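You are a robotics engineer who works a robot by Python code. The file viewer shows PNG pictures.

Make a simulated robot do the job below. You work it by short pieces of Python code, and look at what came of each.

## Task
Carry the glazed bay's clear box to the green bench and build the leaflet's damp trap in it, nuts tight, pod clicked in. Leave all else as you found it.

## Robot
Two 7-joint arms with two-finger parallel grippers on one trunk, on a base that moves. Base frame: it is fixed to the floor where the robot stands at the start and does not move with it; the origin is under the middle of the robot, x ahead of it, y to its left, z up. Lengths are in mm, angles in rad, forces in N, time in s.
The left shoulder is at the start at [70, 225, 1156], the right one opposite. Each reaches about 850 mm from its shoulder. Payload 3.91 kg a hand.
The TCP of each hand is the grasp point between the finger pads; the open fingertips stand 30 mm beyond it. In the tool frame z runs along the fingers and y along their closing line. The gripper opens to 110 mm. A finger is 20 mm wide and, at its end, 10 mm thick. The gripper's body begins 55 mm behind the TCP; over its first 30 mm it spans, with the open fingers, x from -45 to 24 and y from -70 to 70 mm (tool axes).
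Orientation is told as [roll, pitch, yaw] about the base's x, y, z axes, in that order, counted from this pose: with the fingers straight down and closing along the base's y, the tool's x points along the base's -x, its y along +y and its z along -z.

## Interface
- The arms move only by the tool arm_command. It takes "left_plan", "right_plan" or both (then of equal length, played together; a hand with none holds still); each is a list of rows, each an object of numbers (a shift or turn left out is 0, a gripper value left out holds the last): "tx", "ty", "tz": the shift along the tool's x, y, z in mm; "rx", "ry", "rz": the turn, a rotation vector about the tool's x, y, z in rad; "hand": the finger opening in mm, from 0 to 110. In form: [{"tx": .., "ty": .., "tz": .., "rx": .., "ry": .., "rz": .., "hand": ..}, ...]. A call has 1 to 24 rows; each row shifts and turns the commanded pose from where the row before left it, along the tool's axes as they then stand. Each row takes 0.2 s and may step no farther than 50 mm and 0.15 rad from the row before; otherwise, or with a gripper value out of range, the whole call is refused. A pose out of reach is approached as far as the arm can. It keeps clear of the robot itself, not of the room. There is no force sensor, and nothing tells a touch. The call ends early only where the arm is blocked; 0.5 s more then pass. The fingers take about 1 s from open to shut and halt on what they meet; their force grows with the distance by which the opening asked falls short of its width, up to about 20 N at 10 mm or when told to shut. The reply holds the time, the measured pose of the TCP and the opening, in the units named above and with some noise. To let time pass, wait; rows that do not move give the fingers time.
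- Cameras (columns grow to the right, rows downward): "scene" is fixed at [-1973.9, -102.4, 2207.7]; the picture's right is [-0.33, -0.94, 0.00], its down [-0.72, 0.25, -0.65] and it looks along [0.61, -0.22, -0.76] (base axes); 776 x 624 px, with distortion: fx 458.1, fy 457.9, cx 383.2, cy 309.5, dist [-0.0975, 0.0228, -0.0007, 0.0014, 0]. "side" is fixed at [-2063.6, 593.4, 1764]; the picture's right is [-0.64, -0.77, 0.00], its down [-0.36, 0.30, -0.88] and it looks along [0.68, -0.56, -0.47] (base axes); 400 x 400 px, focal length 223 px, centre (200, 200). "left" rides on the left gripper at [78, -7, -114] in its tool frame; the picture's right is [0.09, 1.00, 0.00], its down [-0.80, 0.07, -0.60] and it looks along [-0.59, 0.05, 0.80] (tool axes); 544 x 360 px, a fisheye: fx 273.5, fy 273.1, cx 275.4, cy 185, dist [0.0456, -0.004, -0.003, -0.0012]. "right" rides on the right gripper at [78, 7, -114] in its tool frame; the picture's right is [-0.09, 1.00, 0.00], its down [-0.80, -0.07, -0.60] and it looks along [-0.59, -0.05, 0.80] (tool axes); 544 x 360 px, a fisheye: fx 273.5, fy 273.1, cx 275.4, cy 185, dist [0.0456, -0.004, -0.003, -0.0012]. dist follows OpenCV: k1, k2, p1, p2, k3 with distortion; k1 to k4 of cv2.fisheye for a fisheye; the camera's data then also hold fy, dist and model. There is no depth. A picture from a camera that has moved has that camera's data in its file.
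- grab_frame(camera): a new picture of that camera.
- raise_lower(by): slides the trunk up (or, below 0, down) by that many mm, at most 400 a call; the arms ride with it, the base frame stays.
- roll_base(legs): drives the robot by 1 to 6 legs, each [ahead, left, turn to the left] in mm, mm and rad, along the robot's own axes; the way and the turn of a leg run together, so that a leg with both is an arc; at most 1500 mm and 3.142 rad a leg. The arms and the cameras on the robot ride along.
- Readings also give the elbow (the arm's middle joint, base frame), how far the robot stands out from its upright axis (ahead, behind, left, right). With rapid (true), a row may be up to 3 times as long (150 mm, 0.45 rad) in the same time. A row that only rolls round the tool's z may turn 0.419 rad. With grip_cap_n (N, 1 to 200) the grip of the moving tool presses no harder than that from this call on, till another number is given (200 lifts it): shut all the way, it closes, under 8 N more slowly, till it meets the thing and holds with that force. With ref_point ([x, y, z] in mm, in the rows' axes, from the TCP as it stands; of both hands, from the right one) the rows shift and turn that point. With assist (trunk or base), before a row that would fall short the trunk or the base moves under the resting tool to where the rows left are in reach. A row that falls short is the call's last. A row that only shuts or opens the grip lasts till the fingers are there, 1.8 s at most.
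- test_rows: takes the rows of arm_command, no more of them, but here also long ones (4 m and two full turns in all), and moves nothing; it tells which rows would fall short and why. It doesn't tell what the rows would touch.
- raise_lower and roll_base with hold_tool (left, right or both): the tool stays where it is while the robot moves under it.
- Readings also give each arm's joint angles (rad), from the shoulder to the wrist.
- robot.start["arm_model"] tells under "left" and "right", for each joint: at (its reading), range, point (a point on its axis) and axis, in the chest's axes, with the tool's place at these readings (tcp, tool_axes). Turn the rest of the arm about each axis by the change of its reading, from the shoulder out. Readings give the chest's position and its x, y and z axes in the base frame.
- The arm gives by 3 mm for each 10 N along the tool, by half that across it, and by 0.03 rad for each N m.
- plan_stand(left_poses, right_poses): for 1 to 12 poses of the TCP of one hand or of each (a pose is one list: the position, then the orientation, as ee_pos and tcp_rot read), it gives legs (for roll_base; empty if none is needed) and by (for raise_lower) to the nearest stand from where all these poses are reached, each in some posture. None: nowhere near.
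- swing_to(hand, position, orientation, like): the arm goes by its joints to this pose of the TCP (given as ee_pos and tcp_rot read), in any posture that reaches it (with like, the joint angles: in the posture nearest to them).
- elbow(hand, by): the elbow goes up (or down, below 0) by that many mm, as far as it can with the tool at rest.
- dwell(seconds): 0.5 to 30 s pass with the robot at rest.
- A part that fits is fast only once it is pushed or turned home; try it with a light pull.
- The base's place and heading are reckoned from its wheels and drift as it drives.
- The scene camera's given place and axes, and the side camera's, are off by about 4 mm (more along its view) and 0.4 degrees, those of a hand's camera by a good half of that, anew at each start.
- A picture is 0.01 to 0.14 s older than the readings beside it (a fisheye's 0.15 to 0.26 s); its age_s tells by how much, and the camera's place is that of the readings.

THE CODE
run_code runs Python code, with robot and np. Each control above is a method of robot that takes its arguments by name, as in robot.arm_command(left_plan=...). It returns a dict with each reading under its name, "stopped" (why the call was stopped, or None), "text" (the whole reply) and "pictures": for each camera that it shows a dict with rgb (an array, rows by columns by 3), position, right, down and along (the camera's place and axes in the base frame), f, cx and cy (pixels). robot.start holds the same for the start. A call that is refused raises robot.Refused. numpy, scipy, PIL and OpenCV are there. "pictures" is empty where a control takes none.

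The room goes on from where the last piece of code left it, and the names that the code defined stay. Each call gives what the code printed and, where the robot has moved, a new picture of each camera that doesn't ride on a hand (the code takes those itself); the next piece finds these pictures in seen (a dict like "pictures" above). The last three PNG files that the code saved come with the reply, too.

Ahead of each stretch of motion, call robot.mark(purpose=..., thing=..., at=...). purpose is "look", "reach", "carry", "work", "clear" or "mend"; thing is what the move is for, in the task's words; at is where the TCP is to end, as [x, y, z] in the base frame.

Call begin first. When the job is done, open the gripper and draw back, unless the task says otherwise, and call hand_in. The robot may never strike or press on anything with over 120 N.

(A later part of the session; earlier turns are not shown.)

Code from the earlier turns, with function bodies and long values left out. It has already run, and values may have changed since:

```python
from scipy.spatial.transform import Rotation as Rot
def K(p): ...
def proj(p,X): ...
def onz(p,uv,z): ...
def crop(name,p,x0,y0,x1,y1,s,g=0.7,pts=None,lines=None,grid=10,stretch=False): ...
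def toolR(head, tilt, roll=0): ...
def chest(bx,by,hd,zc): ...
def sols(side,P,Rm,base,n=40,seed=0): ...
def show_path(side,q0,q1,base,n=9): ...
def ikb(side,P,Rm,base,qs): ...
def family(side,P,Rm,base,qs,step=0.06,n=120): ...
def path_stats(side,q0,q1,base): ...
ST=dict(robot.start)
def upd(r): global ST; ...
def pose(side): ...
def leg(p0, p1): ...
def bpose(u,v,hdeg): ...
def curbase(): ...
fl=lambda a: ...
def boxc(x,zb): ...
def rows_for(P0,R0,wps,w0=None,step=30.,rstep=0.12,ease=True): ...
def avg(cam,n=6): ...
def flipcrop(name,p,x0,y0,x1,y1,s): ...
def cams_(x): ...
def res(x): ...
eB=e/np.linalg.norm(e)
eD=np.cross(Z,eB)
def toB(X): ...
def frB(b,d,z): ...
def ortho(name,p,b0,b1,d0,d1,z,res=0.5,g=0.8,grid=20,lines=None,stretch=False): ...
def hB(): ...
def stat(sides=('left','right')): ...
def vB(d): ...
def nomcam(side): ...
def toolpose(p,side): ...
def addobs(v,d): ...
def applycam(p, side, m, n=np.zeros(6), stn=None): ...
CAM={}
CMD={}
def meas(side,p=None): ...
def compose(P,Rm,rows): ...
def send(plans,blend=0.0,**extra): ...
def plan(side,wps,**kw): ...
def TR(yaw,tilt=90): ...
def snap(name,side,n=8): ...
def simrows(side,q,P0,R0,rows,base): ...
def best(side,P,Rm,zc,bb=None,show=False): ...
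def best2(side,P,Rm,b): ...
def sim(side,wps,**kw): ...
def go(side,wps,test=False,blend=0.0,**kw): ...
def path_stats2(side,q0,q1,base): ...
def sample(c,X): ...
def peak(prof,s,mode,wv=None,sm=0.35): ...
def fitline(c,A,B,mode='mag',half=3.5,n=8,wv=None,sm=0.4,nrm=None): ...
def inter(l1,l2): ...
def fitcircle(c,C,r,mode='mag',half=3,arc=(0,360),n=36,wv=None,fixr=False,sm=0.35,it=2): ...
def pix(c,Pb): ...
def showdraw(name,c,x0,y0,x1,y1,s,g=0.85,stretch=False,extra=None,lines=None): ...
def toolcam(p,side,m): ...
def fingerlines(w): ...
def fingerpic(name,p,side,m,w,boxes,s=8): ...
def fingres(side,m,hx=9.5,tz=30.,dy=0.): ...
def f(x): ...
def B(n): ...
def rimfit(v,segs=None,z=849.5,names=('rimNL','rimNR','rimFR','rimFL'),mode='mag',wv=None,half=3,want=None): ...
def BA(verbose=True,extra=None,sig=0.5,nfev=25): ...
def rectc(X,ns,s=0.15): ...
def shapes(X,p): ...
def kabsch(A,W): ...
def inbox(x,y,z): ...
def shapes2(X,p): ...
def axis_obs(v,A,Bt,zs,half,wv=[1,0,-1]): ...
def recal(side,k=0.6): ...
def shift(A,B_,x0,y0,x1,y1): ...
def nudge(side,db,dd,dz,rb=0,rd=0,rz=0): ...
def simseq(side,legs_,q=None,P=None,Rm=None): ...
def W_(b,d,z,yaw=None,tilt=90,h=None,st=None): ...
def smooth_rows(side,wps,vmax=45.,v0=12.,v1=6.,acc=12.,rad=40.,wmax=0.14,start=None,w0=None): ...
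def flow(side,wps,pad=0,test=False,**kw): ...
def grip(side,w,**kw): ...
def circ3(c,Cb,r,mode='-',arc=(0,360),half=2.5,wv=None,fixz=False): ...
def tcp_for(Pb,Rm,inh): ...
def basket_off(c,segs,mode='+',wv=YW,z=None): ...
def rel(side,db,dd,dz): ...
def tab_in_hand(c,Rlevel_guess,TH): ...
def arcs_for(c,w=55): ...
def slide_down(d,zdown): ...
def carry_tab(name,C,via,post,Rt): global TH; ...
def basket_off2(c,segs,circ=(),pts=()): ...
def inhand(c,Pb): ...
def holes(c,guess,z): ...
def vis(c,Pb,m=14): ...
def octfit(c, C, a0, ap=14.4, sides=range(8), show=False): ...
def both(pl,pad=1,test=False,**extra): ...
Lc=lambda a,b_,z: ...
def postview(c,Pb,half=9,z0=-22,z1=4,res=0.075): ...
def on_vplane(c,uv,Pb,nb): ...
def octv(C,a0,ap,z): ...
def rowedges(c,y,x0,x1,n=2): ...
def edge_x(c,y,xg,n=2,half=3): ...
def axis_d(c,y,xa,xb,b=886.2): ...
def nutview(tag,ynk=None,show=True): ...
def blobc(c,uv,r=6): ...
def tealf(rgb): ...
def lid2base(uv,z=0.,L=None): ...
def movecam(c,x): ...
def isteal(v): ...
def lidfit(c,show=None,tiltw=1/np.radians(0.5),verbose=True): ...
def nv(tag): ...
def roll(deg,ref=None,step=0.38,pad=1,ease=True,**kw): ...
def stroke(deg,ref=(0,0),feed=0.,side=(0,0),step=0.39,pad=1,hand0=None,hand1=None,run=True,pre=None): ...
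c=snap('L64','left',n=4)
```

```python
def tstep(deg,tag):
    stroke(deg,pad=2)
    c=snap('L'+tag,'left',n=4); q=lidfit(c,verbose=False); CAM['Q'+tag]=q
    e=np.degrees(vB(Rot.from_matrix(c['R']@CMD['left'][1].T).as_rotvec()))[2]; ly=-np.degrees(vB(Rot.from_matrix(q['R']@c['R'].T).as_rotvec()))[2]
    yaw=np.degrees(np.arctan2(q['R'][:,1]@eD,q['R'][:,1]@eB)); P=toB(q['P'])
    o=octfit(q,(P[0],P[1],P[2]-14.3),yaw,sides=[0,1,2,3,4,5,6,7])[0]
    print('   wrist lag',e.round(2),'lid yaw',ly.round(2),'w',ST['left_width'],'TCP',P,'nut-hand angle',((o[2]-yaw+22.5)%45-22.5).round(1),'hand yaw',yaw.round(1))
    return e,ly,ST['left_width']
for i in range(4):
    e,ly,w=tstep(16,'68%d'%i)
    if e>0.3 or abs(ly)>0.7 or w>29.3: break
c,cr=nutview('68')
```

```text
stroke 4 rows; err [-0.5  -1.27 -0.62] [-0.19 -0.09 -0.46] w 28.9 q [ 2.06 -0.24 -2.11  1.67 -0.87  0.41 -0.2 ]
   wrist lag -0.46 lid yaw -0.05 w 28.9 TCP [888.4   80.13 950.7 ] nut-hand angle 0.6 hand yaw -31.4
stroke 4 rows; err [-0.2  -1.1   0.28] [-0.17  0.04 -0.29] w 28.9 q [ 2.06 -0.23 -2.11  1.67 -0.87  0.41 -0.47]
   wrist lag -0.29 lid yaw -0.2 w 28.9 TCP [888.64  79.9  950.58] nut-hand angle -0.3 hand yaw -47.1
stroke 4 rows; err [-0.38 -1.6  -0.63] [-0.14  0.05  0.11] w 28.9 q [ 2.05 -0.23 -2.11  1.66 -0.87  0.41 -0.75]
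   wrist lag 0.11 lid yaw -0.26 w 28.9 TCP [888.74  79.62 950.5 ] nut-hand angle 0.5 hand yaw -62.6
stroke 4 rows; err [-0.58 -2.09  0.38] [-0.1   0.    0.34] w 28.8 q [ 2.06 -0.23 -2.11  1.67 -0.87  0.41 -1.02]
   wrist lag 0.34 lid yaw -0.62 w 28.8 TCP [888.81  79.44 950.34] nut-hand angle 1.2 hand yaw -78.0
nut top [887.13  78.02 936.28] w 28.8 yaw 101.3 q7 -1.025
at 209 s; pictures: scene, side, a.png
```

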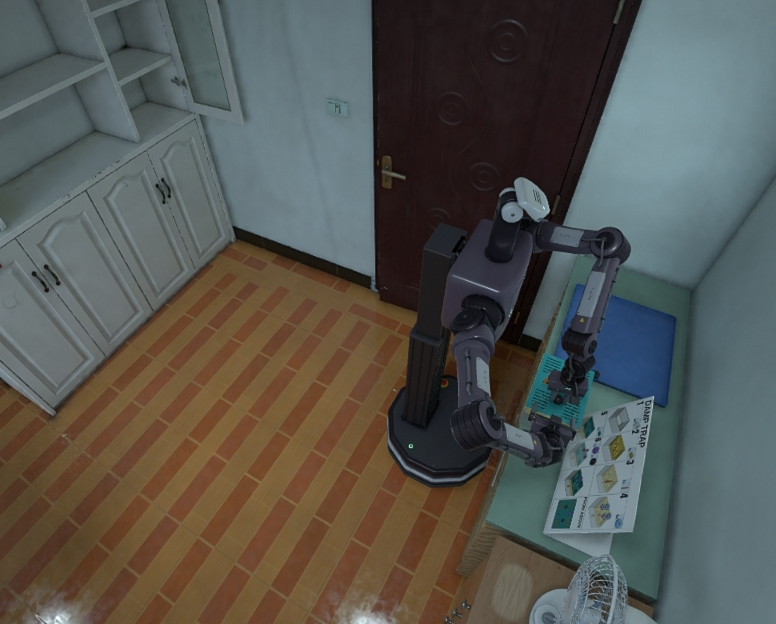

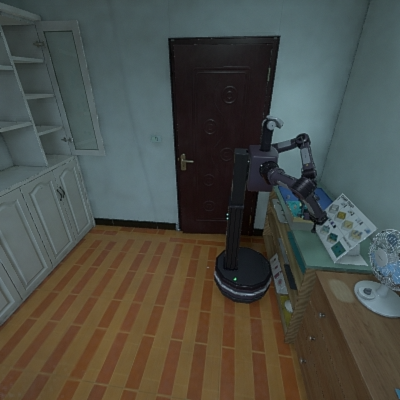

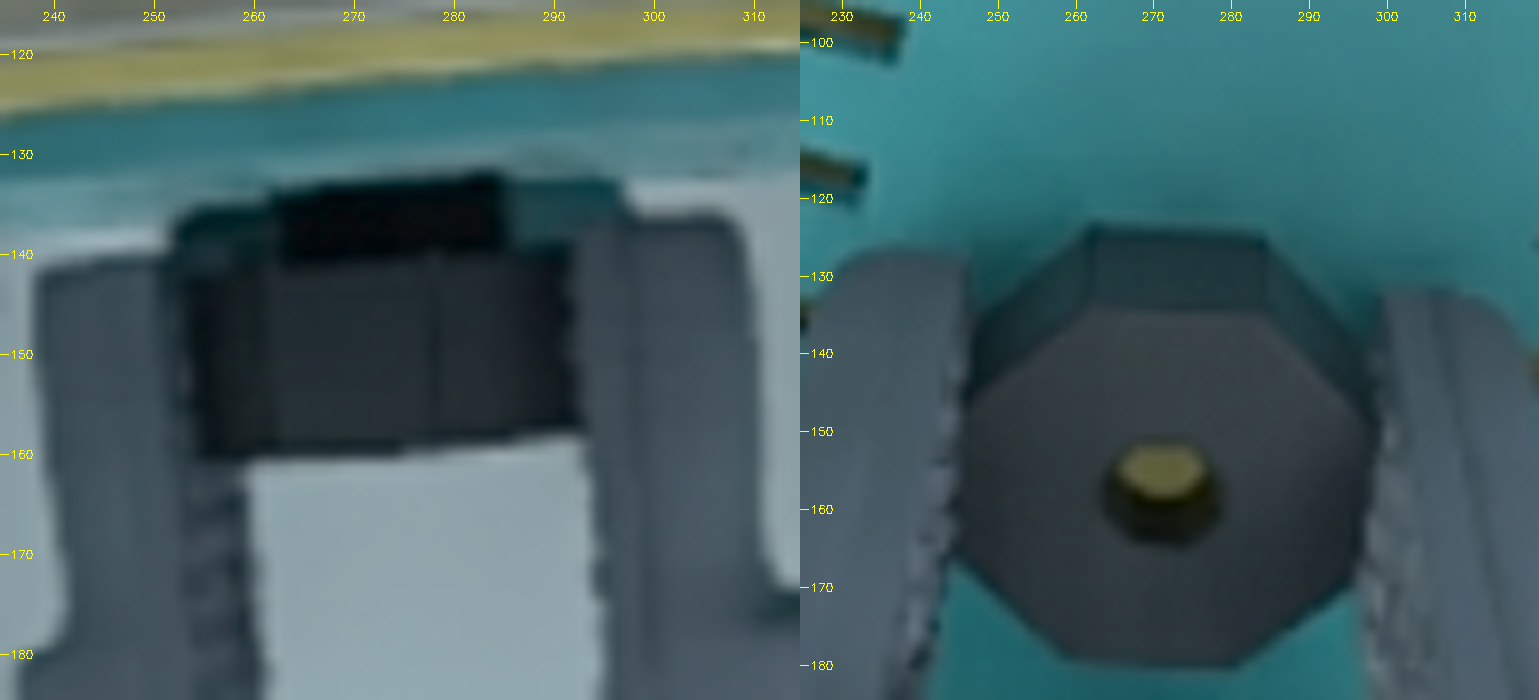

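```python
for i in range(3):
    e,ly,w=tstep(12,'69%d'%i)
    if e>1.0 or abs(ly)>1.5 or w>29.2: break
c,cr=nutview('69')
```

```text
stroke 4 rows; err [-0.5  -1.56 -0.81] [-0.11  0.21  0.18] w 29.0 q [ 2.04 -0.23 -2.1   1.66 -0.9   0.4  -1.25]
   wrist lag 0.18 lid yaw -1.45 w 29.0 TCP [889.    79.17 950.33] nut-hand angle 2.5 hand yaw -89.4
stroke 4 rows; err [-0.81 -1.92 -0.67] [-0.04 -0.1   0.18] w 30.6 q [ 2.05 -0.23 -2.11  1.67 -0.87  0.41 -1.45]
   wrist lag 0.18 lid yaw -1.59 w 30.6 TCP [888.5   79.04 950.21] nut-hand angle 12.6 hand yaw -101.2
nut top [886.92  78.21 935.23] w 30.6 yaw 77.1 q7 -1.445
at 210 s; pictures: scene, side, a.png
```

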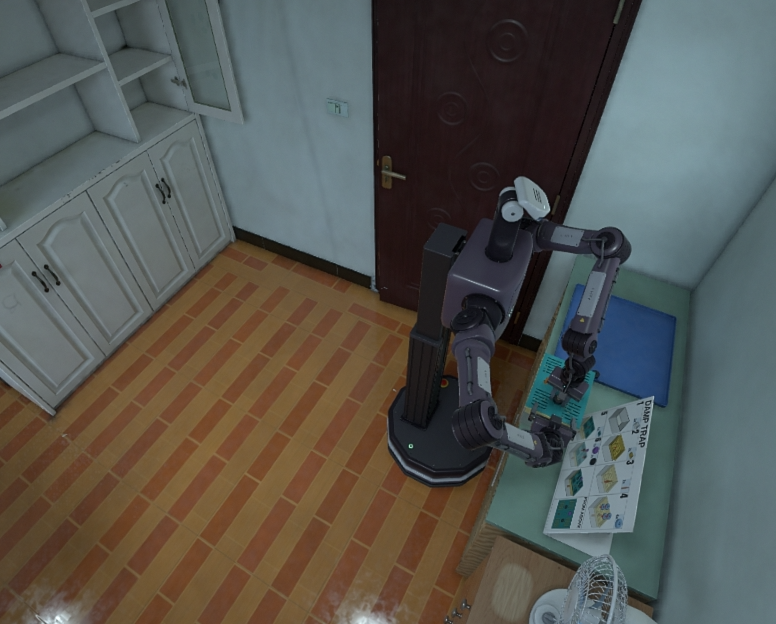

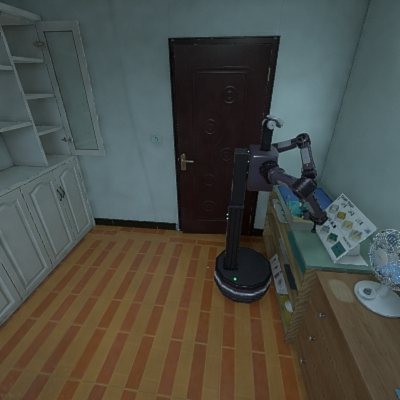

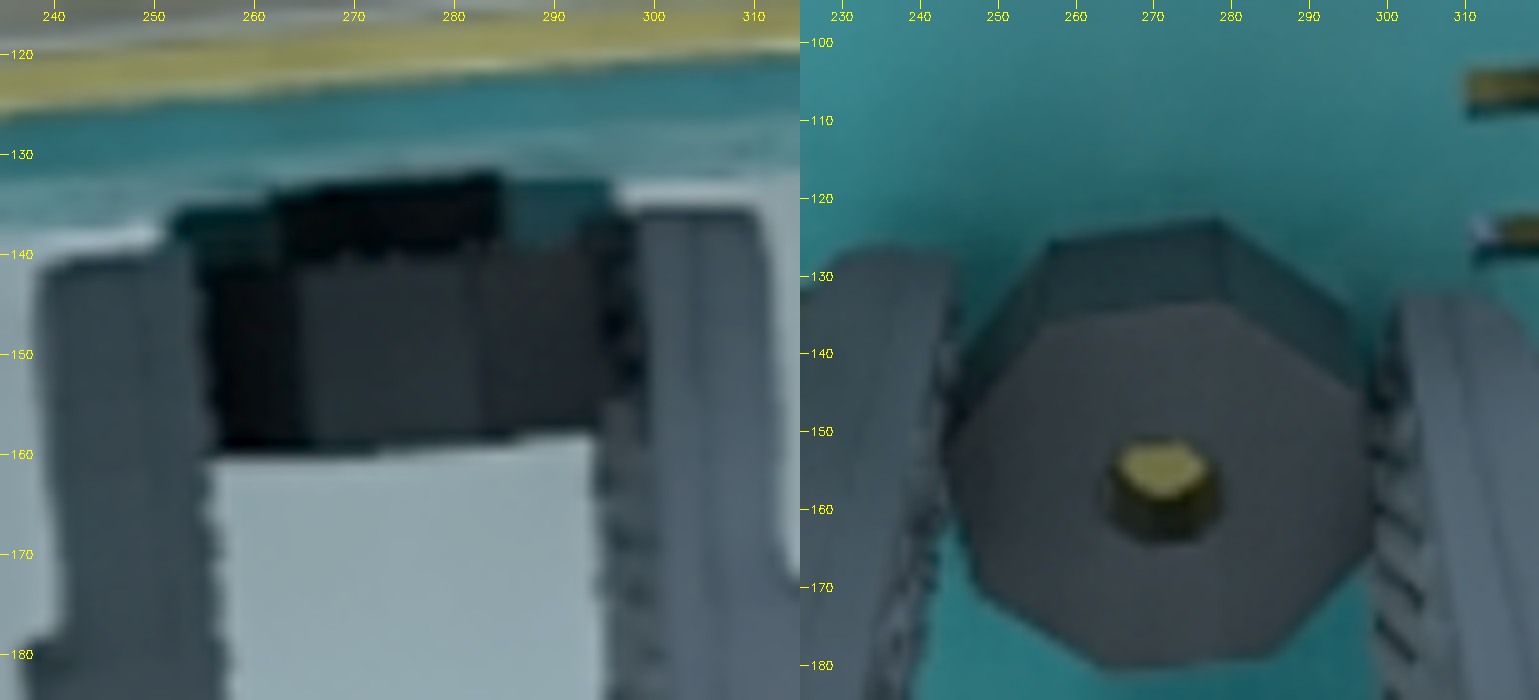

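```python
robot.mark(purpose='clear',thing='first nut',at=[float(v) for v in rel('left',0,0,45)])
grip('left',44)
robot.mark(purpose='reach',thing='second nut',at=[float(v) for v in frB(644.3,191,839)])
flow('left',[(rel('left',0,0,48),CMD['left'][1],46.),W_(780,125,1002,-200),W_(672,180,990,-125),W_(645.3,191.3,935,-103.5),W_(645.3,191.3,880,-102.8)],v0=12,v1=8,rad=25,wmax=0.148,pad=2)
stat()
c=snap('L70','left'); cr=snap('R70','right')
print(octfit(c,(644.3,191,823.6),32.2))
crop('a.png',c,100,0,460,240,3,g=0.7,grid=20)
crop('b.png',cr,100,85,440,185,3.5,g=0.8)
```

```text
left 1 rows; at [887.1  79.  950.7] err [-0.6 -1.1 -0.8] [-0.14  0.03 -0.32] w 44.6
left 24 rows; at [646.1 191.8 910. ] err [ 0.8  0.5 -0.3] [-0.17  0.11 -0.36] w 45.7
left 4 rows; at [645.4 190.7 880.2] err [ 0.1 -0.6  0.2] [ 0.1  -0.32 -0.26] w 45.7
t 217.4 base [ 775.46 -295.79] -0.2 chest z 1243.5
left tcp [645.1 190.9 880. ] rpy [   0.1   -0.3 -103. ] w 45.7 elb [ 426.   47. 1271.] q [ 1.71  0.49 -2.09  1.65 -1.1   0.08  0.92]
right tcp [960.8  80.  939.8] rpy [ -0.1 -63.4  90.2] w 110.0 elb [1277. -119. 1288.] q [-1.01  1.94  0.24  2.    0.    0.75  0.87]
(array([643.37, 190.74,  29.79,  14.43]), np.float64(0.683072624263814), 39)
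at 217 s; pictures: scene, side, a.png, b.png
```

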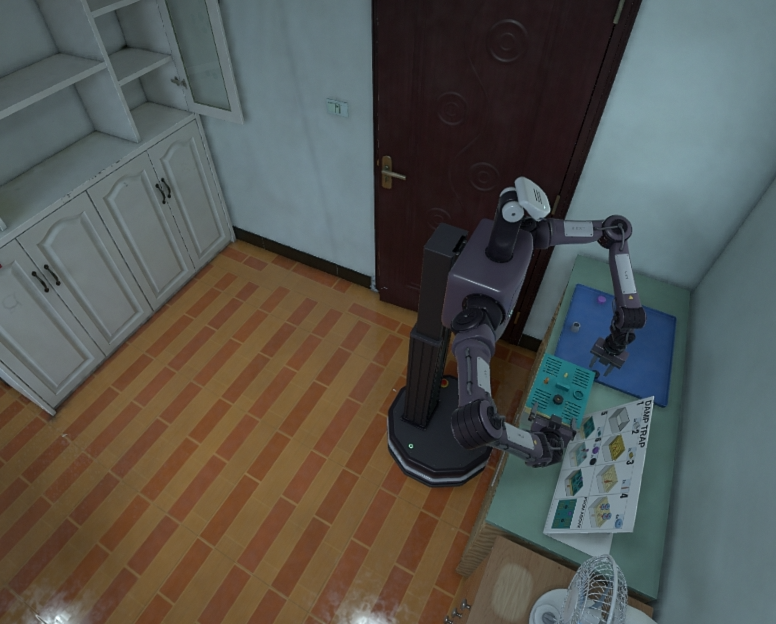

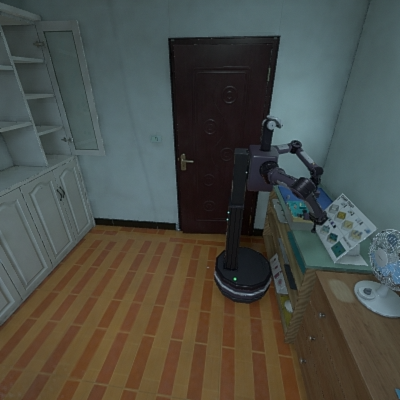

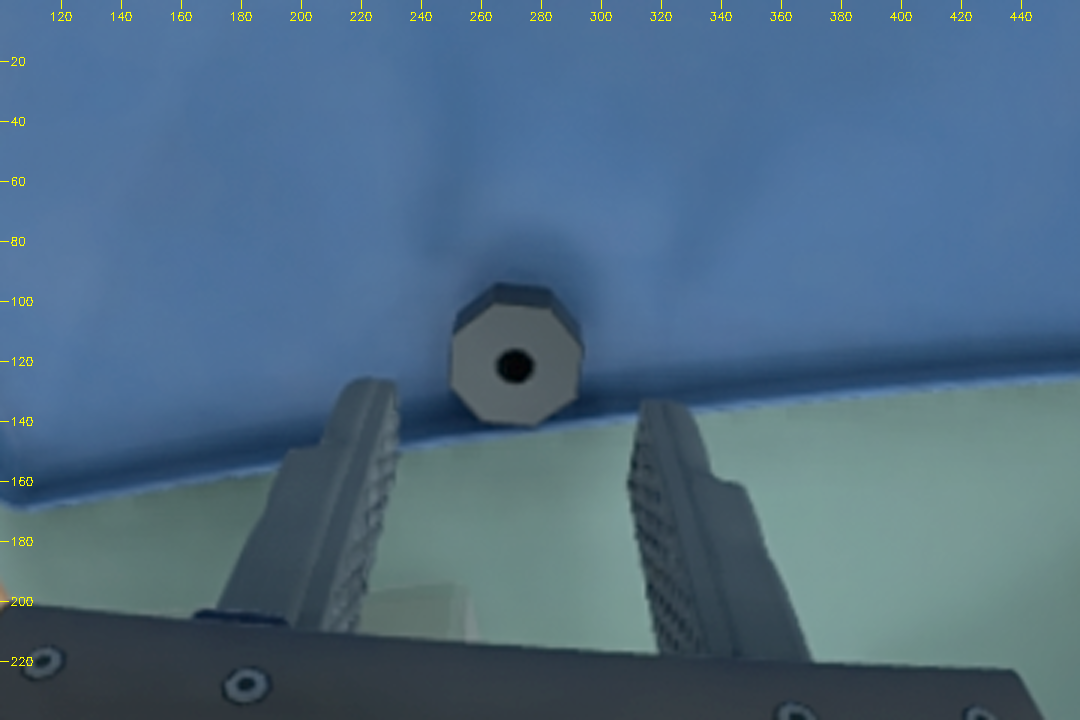

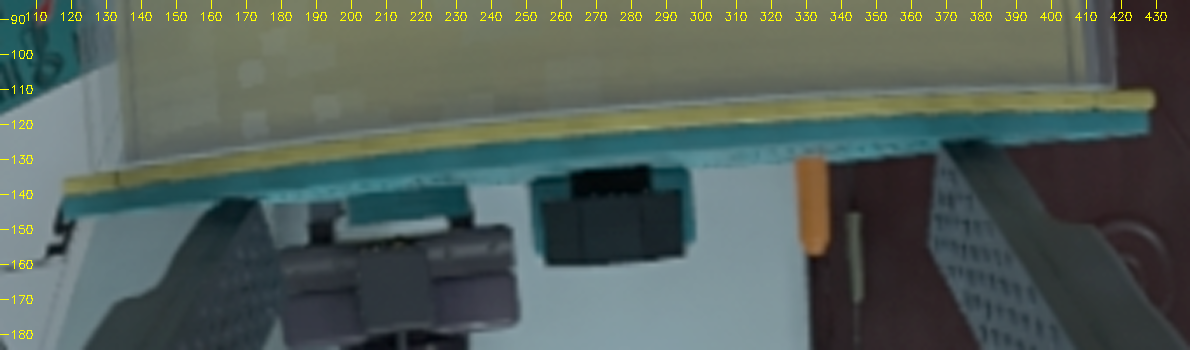

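```python
c=CAM['L70']; cc=dict(c); v=c['rgb'].astype(float); cc['rgb']=np.repeat(np.clip(128+3*(v[...,0]-v[...,2]),0,255)[...,None],3,2)*0.5+np.repeat(v[...,:1],3,2)
x,e,n=octfit(cc,(643.5,190.8,823.6),32.2); print(x,e,n, toB(onz(c,(271.5,121.7),823.6)[0]))
Pm=toB(c['P']); yaw=x[2]+45-180; print(yaw)
db,dd=x[0]-Pm[0],x[1]-Pm[1]; print(db,dd)
R1=TR(yaw+0.25)
flow('left',[(rel('left',db,dd,-22),R1,None),(rel('left',db,dd,-41),R1,40.)],v0=12,v1=4,vmax=20,pad=2)
c=snap('L71','left')
crop('a.png',c,180,80,370,220,5,g=0.7,grid=20)
print(toB(c['P']),octfit(c,(x[0],x[1],823.6),x[2],sides=[0,1,2,4,5,6]))
```

```text
[643.3  190.71  30.95  14.47] 0.14801481806004674 40 [643.21 190.86 823.6 ]
-104.05409978083227
-2.1234926658423774 -0.014672560230650333
left 6 rows; at [643.4 190.5 838.8] err [ 0.2 -0.8 -0.2] [ 0.13  0.07 -0.52] w 39.7
[643.36 190.45 838.75] (array([644.85, 190.59,  32.15,  14.44]), np.float64(0.4825174746670919), 30)
at 219 s; pictures: scene, side, a.png
```

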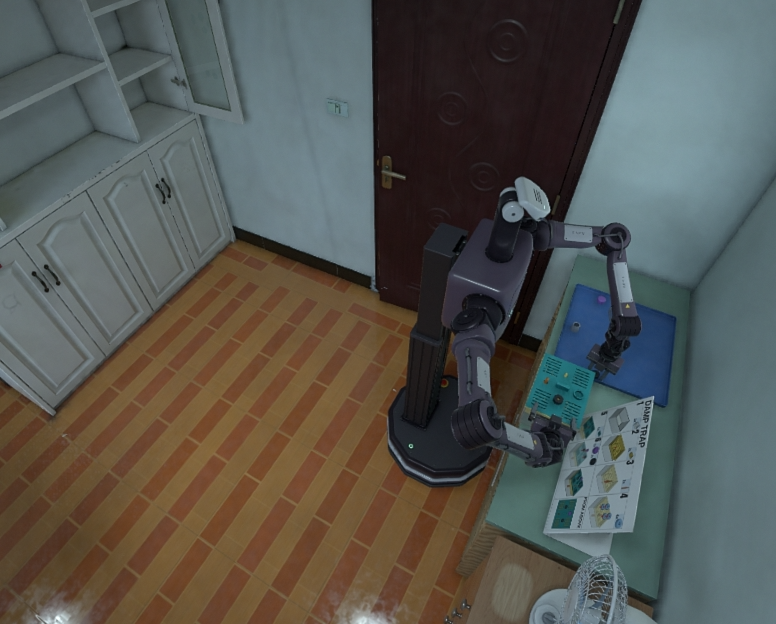

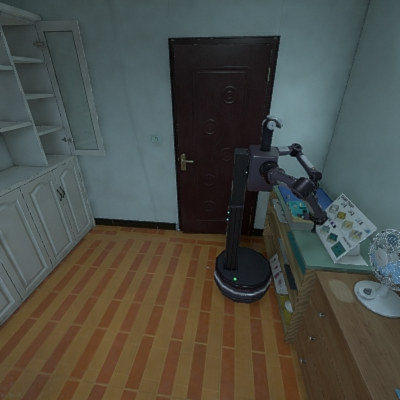

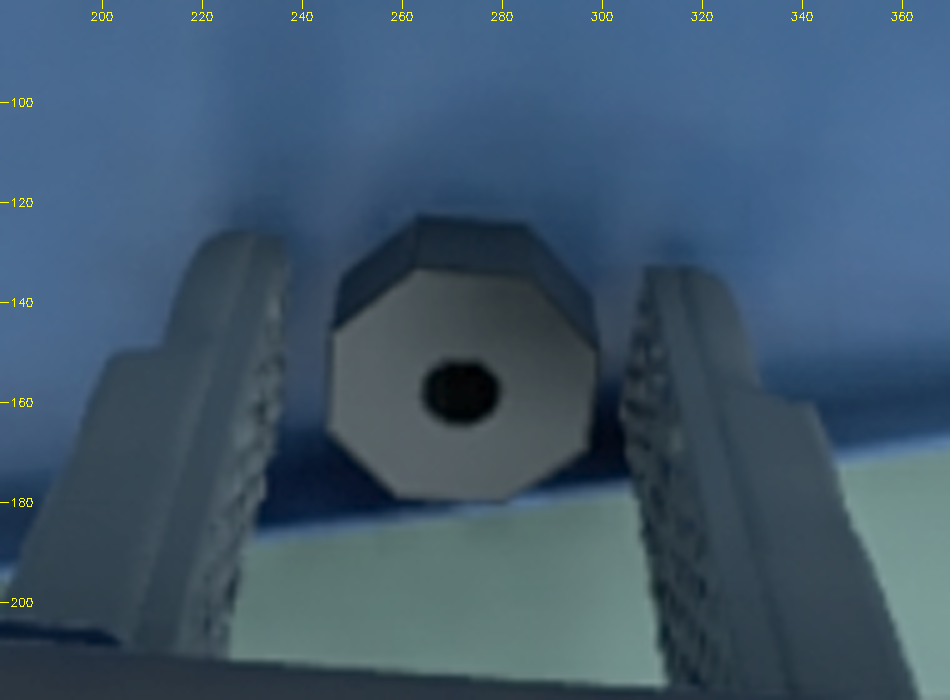

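```python
send({'left':[{'hand':0.0}]})
robot.mark(purpose='carry',thing='second nut',at=[float(v) for v in frB(778,82,958)])
NUT=np.array([-0.7,0,14.3]); Rm=TR(-30); Pt=toB(frB(777.8,82.3,0)-Rm@NUT)
flow('left',[(rel('left',0,0,110),CMD['left'][1],None),W_(690,150,1000,-75),W_(Pt[0],Pt[1],1003,-30),W_(Pt[0],Pt[1],992,-30)],v0=10,v1=5,rad=25,wmax=0.148,pad=2)
LID=dict(C=np.array([832.0,81.0,916.5]),yaw=-1.3)
c=snap('L72','left'); q=lidfit(c); CAM['Q72']=q
print('nut',toB(q['P']+q['R']@NUT),'w',ST['left_width'])
hole=lid2base([(-55+5.25*np.cos(a),5.25*np.sin(a)) for a in np.linspace(0,2*np.pi,13)])
crop('a.png',q,235,90,310,185,10,g=0.8,grid=10,pts=list(hole))
crop('b.png',q,60,0,480,240,2.6,g=0.8,grid=20)
```

```text
left 1 rows; at [643.6 190.4 838.8] err [ 0.4 -0.8 -0.2] [-0.04  0.12 -0.58] w 28.9
left 16 rows; at [776.9  80.9 990.5] err [-0.6 -0.8 -1.5] [ 0.04  0.12 -0.5 ] w 28.9
lidfit n 223 mad 0.07 dP [1.27 0.18 0.56] dR [ 0.02 -0.11 -0.17] bias -0.05 TCP [778.14  81.1  991.09]
nut [778.49  81.72 976.79] w 28.9
at 223 s; pictures: scene, side, a.png, b.png
```

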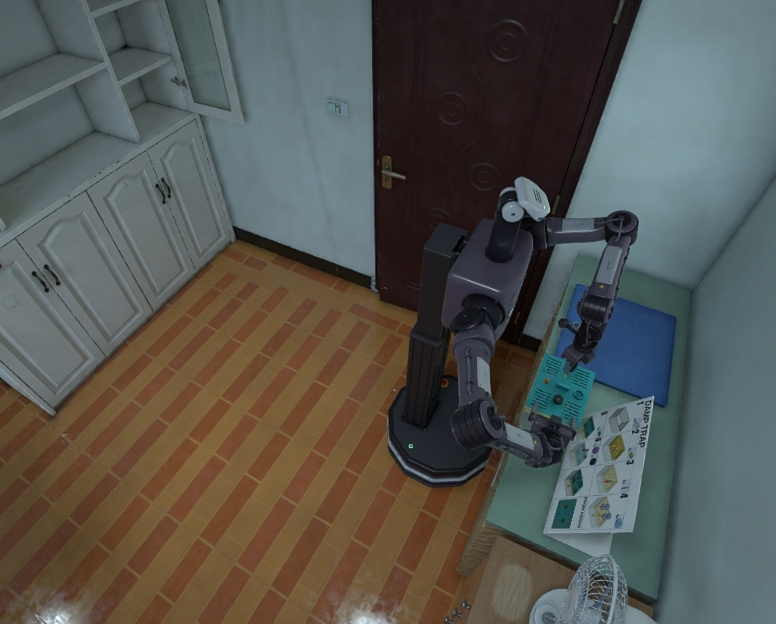

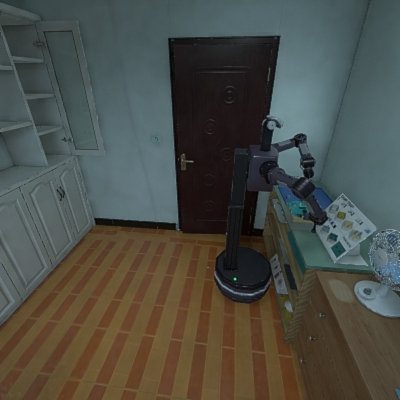

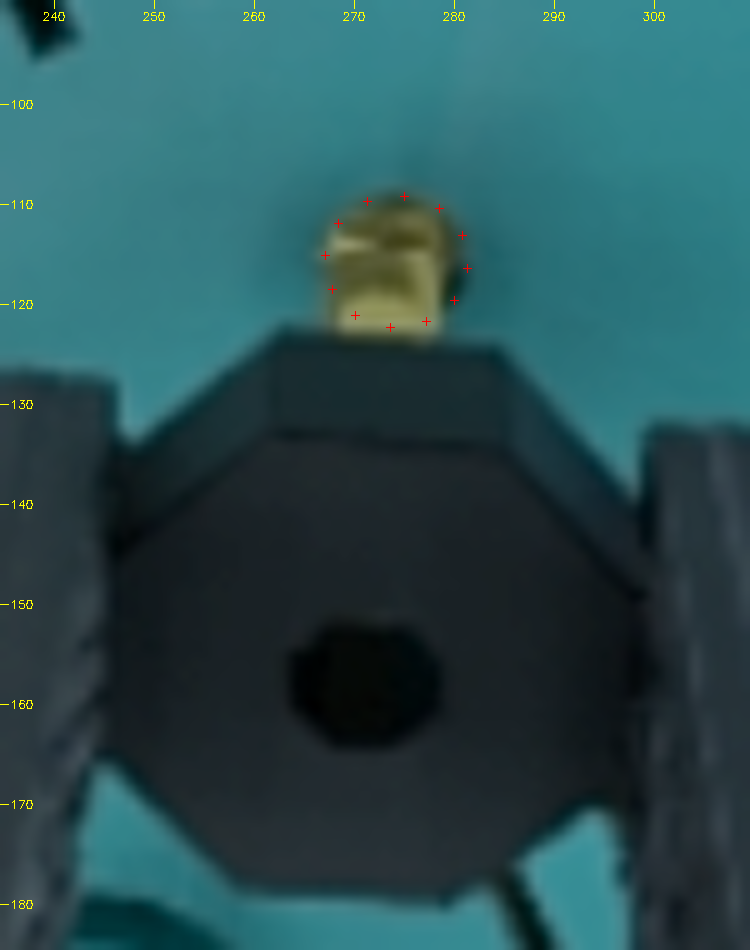

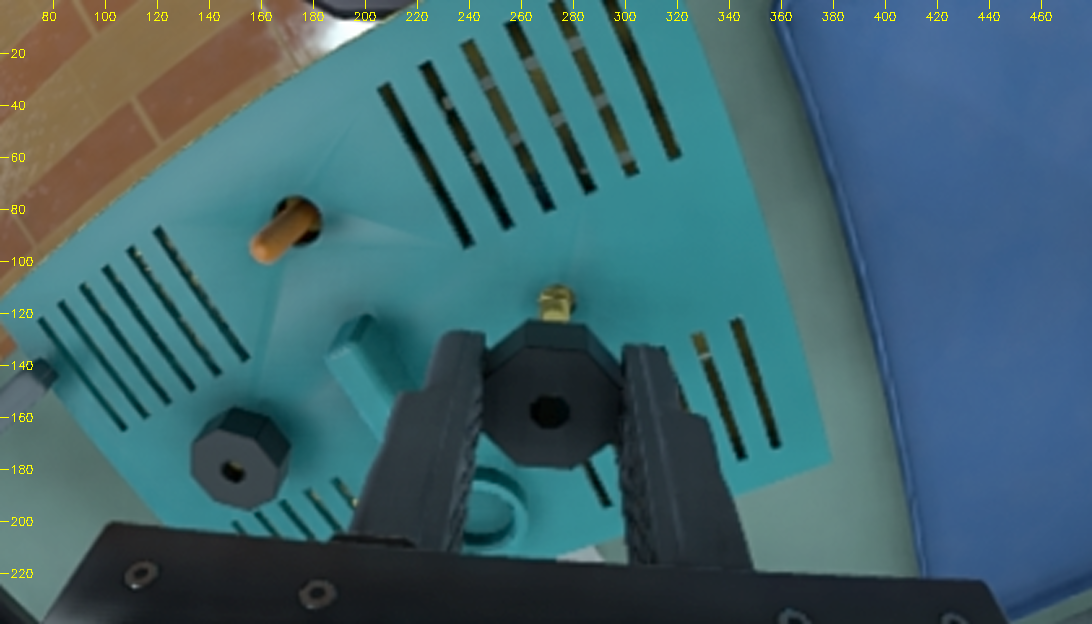

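```python
q=CAM['Q72']
A=toB(onz(q,(273.1,118.8),930.5)[0]); v=A-toB(q['position']); v[2]=0; v/=np.linalg.norm(v); PL=A+3.3*v
print('post L',PL,'hole',toB(lid2base((-55,0))[0]),'nut1',octfit(q,(888.3,79.3,936.5),0)[0],'holeR',toB(lid2base((55,0))[0]))
for k in('Q66','Q67','Q680','Q681'):
    qq=CAM[k]; uv=proj(qq,frB(778,79.5,930.5))[0]
    try:
        u=blobc(qq,uv,r=7); print(k,uv,u,toB(onz(qq,u,930.5)[0])-[832,80,0])
    except Exception as e: print(k,uv)
N=toB(q['P']+q['R']@NUT); print('nut',N)
```

```text
post L [777.65  81.78 930.5 ] hole [777.01  82.25 916.5 ] nut1 [887.54  78.69   0.19  14.7 ] holeR [886.99  79.75 916.5 ]
Q66 [418.93 201.27] (np.float64(419.55882352941177), np.float64(200.76470588235293)) [-54.19  -1.05 930.5 ]
Q67 [111.63 181.5 ] (np.float64(111.72413793103448), np.float64(180.1206896551724)) [-53.27   0.53 930.5 ]
Q680 [136.04 213.84] (np.float64(135.94170403587444), np.float64(213.0627802690583)) [-53.49   0.11 930.5 ]
Q681 [165.44 238.23] (np.float64(165.54609929078015), np.float64(237.19858156028369)) [-52.88   0.1  930.5 ]
nut [778.49  81.72 976.79]
at 223 s; pictures: none, as the robot has not moved
```

```python
R1=CMD['left'][1]
flow('left',[(rel('left',-0.8,0.1,-14),R1,None),(rel('left',-0.8,0.1,-24),R1,None)],v0=10,v1=4,vmax=14,pad=2)
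c=snap('L73','left',n=4); q=lidfit(c); N=toB(q['P']+q['R']@NUT); print('nut',N,'bottom',N[2]-20)
```

```text
left 5 rows; at [776.2  81.3 966.7] err [-0.5 -0.5 -1.3] [-0.    0.14 -0.54] w 28.9
lidfit n 208 mad 0.06 dP [ 0.77 -0.03  0.21] dR [ 0.03 -0.12 -0.23] bias -0.05 TCP [776.95  81.29 966.9 ]
nut [777.31  81.9  952.6 ] bottom 932.596020878529
at 224 s; pictures: scene, side
```

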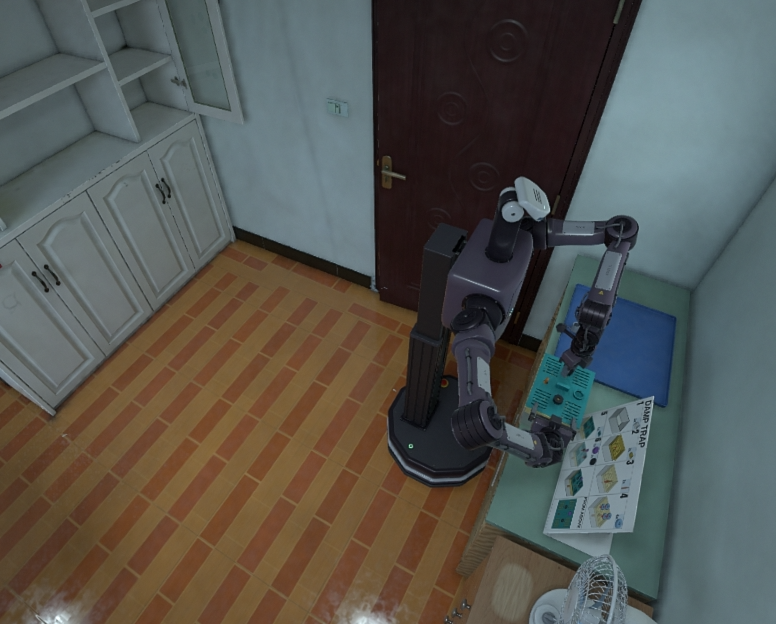

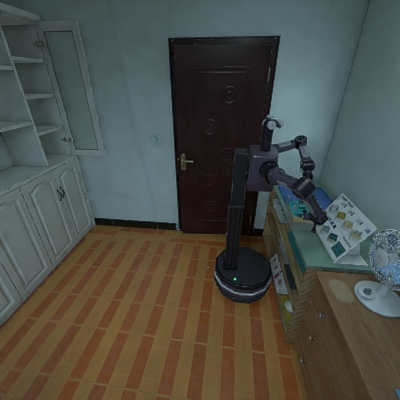

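```python
robot.mark(purpose='work',thing='second nut',at=[float(v) for v in frB(777.5,81.5,951)])
R1=CMD['left'][1]
send({'left':plan('left',[(rel('left',0.4,-0.1,-2.5),R1,None,3),(rel('left',0.4,-0.1,-12),R1,None,2.5)])+[{'tx':0.}]*2})
def nl(tag,n=4,pic=False):
    c=snap('L'+tag,'left',n=n); q=lidfit(c); CAM['Q'+tag]=q; N=toB(q['P']+q['R']@NUT); print('nut',N,'gap',(N[2]-20-916.5).round(2),'cmd',toB(CMD['left'][0]))
    if pic: crop('a.png',c,225,95,320,190,7,g=0.7,grid=10)
    return q
q=nl('74',pic=True)
stroke(315,ref=NUT[:2],feed=1.2,pad=2,run=False)
```

```text
left 7 rows; at [776.7  80.8 957.2] err [-0.3 -0.9  1.2] [-0.05  0.09 -0.56] w 28.9
lidfit n 204 mad 0.07 dP [ 0.78  0.03 -0.54] dR [ 0.09 -0.07 -0.17] bias -0.05 TCP [777.51  80.81 956.62]
nut [777.86  81.42 942.32] gap 5.82 cmd [777.05  81.69 956.  ]
18 every row is in reach
at 226 s; pictures: scene, side, a.png
```

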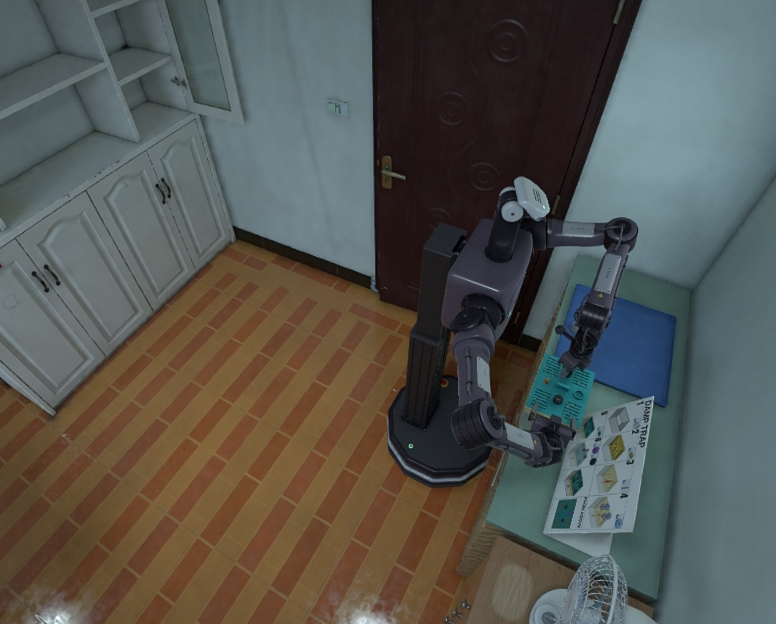

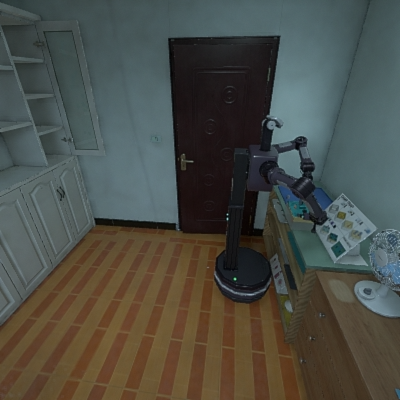

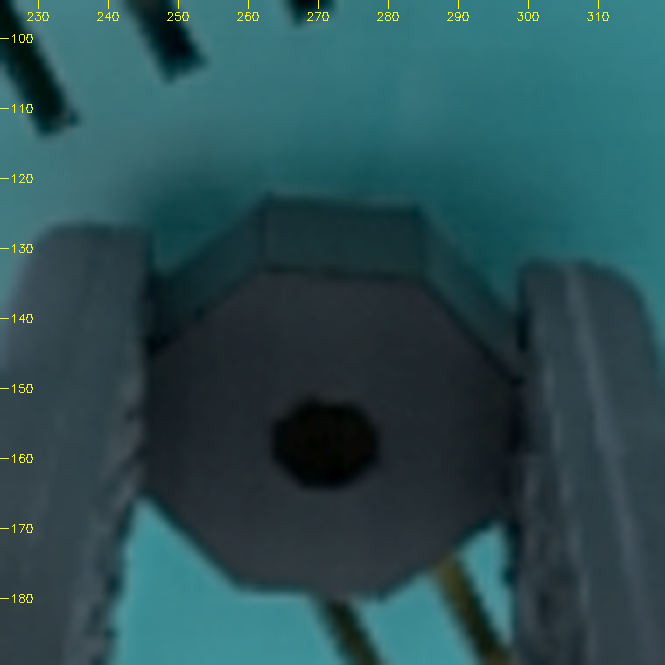

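```python
stroke(315,ref=NUT[:2],feed=1.75,pad=2)
q=nl('75',pic=True)
```

```text
stroke 18 rows; err [-0.93 -0.03  0.99] [ 0.05  0.13 -0.37] w 28.9 q [ 2.31 -0.07 -2.38  2.   -0.54  0.38 -2.49]
lidfit n 232 mad 0.07 dP [ 1.19 -0.87 -0.3 ] dR [ 0.01 -0.18  0.1 ] bias -0.03 TCP [777.84  80.72 954.94]
nut [777.67  81.41 940.64] gap 4.14 cmd [777.58  81.62 954.25]
at 229 s; pictures: scene, side, a.png
```

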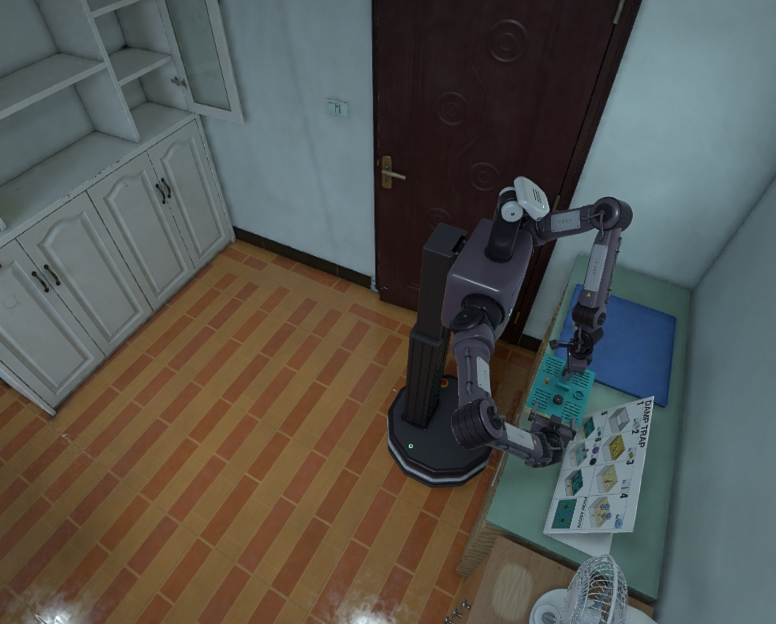

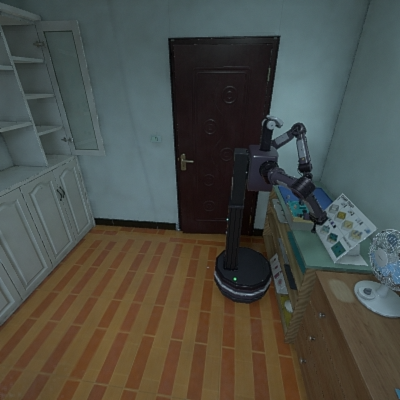

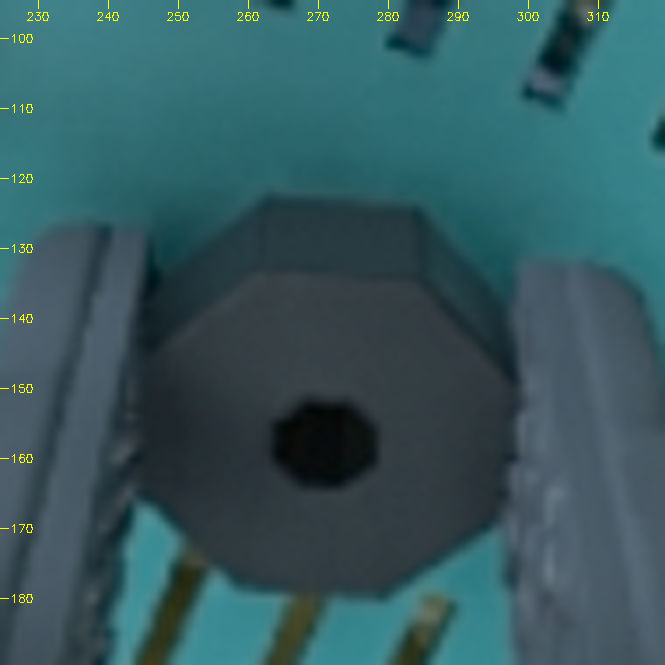

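```python
NUT=np.array([0.,0.,14.3])
stroke(-315,side=(-0.1,0.4),feed=-1.2,hand0=42,hand1=0,pad=0,step=0.41)
assert ST['left_width']<29.5
stroke(315,feed=1.75,pad=0)
assert ST['left_width']<29.3
stroke(-315,feed=0,hand0=42,hand1=0,pad=0,step=0.41)
assert ST['left_width']<29.5
stroke(315,feed=1.75,pad=2)
q=nl('76',pic=True)
```

```text
stroke 17 rows; err [-0.54 -0.7  -1.17] [ 0.13 -0.08 -0.28] w 28.9 q [ 1.79  0.23 -1.88  1.92 -1.26  0.11  2.72]
stroke 16 rows; err [-1.7  -0.8  -1.16] [ 0.13  0.07 -0.18] w 28.9 q [ 2.3  -0.07 -2.37  2.   -0.55  0.37 -2.49]
stroke 17 rows; err [-0.44 -0.83 -2.03] [ 0.08 -0.01 -0.36] w 28.9 q [ 1.78  0.23 -1.87  1.92 -1.26  0.1   2.72]
stroke 18 rows; err [-0.94 -1.37 -1.42] [ 0.1   0.08 -0.52] w 28.9 q [ 2.29 -0.07 -2.38  2.   -0.55  0.36 -2.5 ]
lidfit n 230 mad 0.07 dP [ 1.18  0.45 -0.35] dR [-0.06 -0.13  0.07] bias -0.03 TCP [777.72  81.11 950.18]
nut [777.73  81.12 935.88] gap -0.62 cmd [777.48  82.02 951.95]
at 247 s; pictures: scene, side, a.png
```

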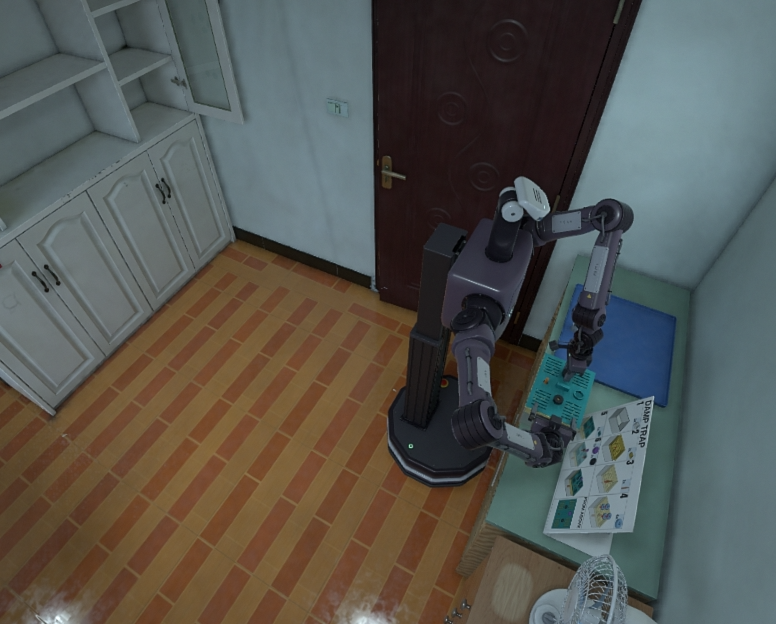

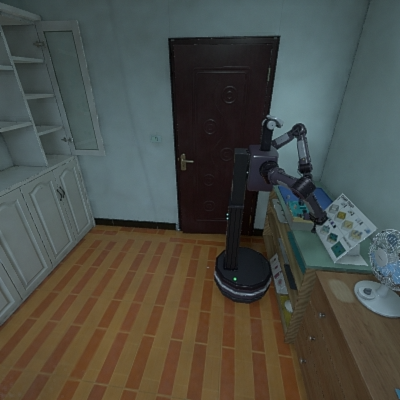

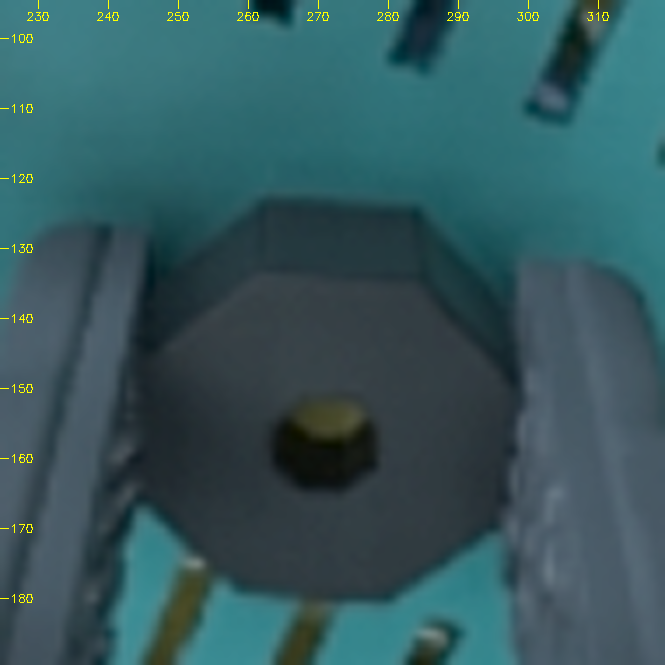

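```python
stroke(-315,feed=-0.5,hand0=42,hand1=0,pad=0,step=0.41)
assert ST['left_width']<29.5
stroke(165,feed=0.8,pad=0)
e,ly,w=tstep(16,'770')
for i in range(5):
    if w>29.4 or abs(ly)>2: break
    e,ly,w=tstep(12,'77%d'%(i+1))
c,cr=nutview('77')
```

```text
stroke 17 rows; err [-0.69  0.2  -1.46] [ 0.05  0.04 -0.12] w 28.9 q [ 1.77  0.23 -1.87  1.91 -1.27  0.09  2.72]
stroke 9 rows; err [-1.27 -1.61 -0.95] [-0.09 -0.04 -0.05] w 28.9 q [ 2.08  0.09 -2.18  1.97 -0.88  0.28 -0.02]
stroke 4 rows; err [-1.56 -1.98 -1.42] [-0.14 -0.01  0.15] w 28.9 q [ 2.13  0.07 -2.22  1.97 -0.82  0.3  -0.27]
   wrist lag 0.15 lid yaw -0.41 w 28.9 TCP [777.5   80.71 949.46] nut-hand angle -0.2 hand yaw -30.4
stroke 4 rows; err [-1.61 -1.78 -1.03] [-0.08  0.12  0.15] w 29.0 q [ 2.15  0.05 -2.24  1.98 -0.79  0.3  -0.46]
   wrist lag 0.15 lid yaw -0.26 w 29.0 TCP [777.51  80.8  949.39] nut-hand angle 0.7 hand yaw -42.6
stroke 4 rows; err [-1.16 -0.14 -2.12] [ 0.12 -0.05  0.37] w 29.0 q [ 2.17  0.04 -2.26  1.98 -0.75  0.31 -0.65]
   wrist lag 0.37 lid yaw -0.35 w 29.0 TCP [777.26  80.74 949.37] nut-hand angle 0.2 hand yaw -54.3
stroke 4 rows; err [-0.54  0.32 -2.27] [0.04 0.26 0.36] w 30.1 q [ 2.19  0.01 -2.28  1.98 -0.72  0.33 -0.85]
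   wrist lag 0.36 lid yaw -0.47 w 30.1 TCP [777.58  80.99 949.45] nut-hand angle 8.3 hand yaw -66.2
nut top [776.88  82.35 935.08] w 30.1 yaw 113.3 q7 -0.848
at 258 s; pictures: scene, side, a.png
```

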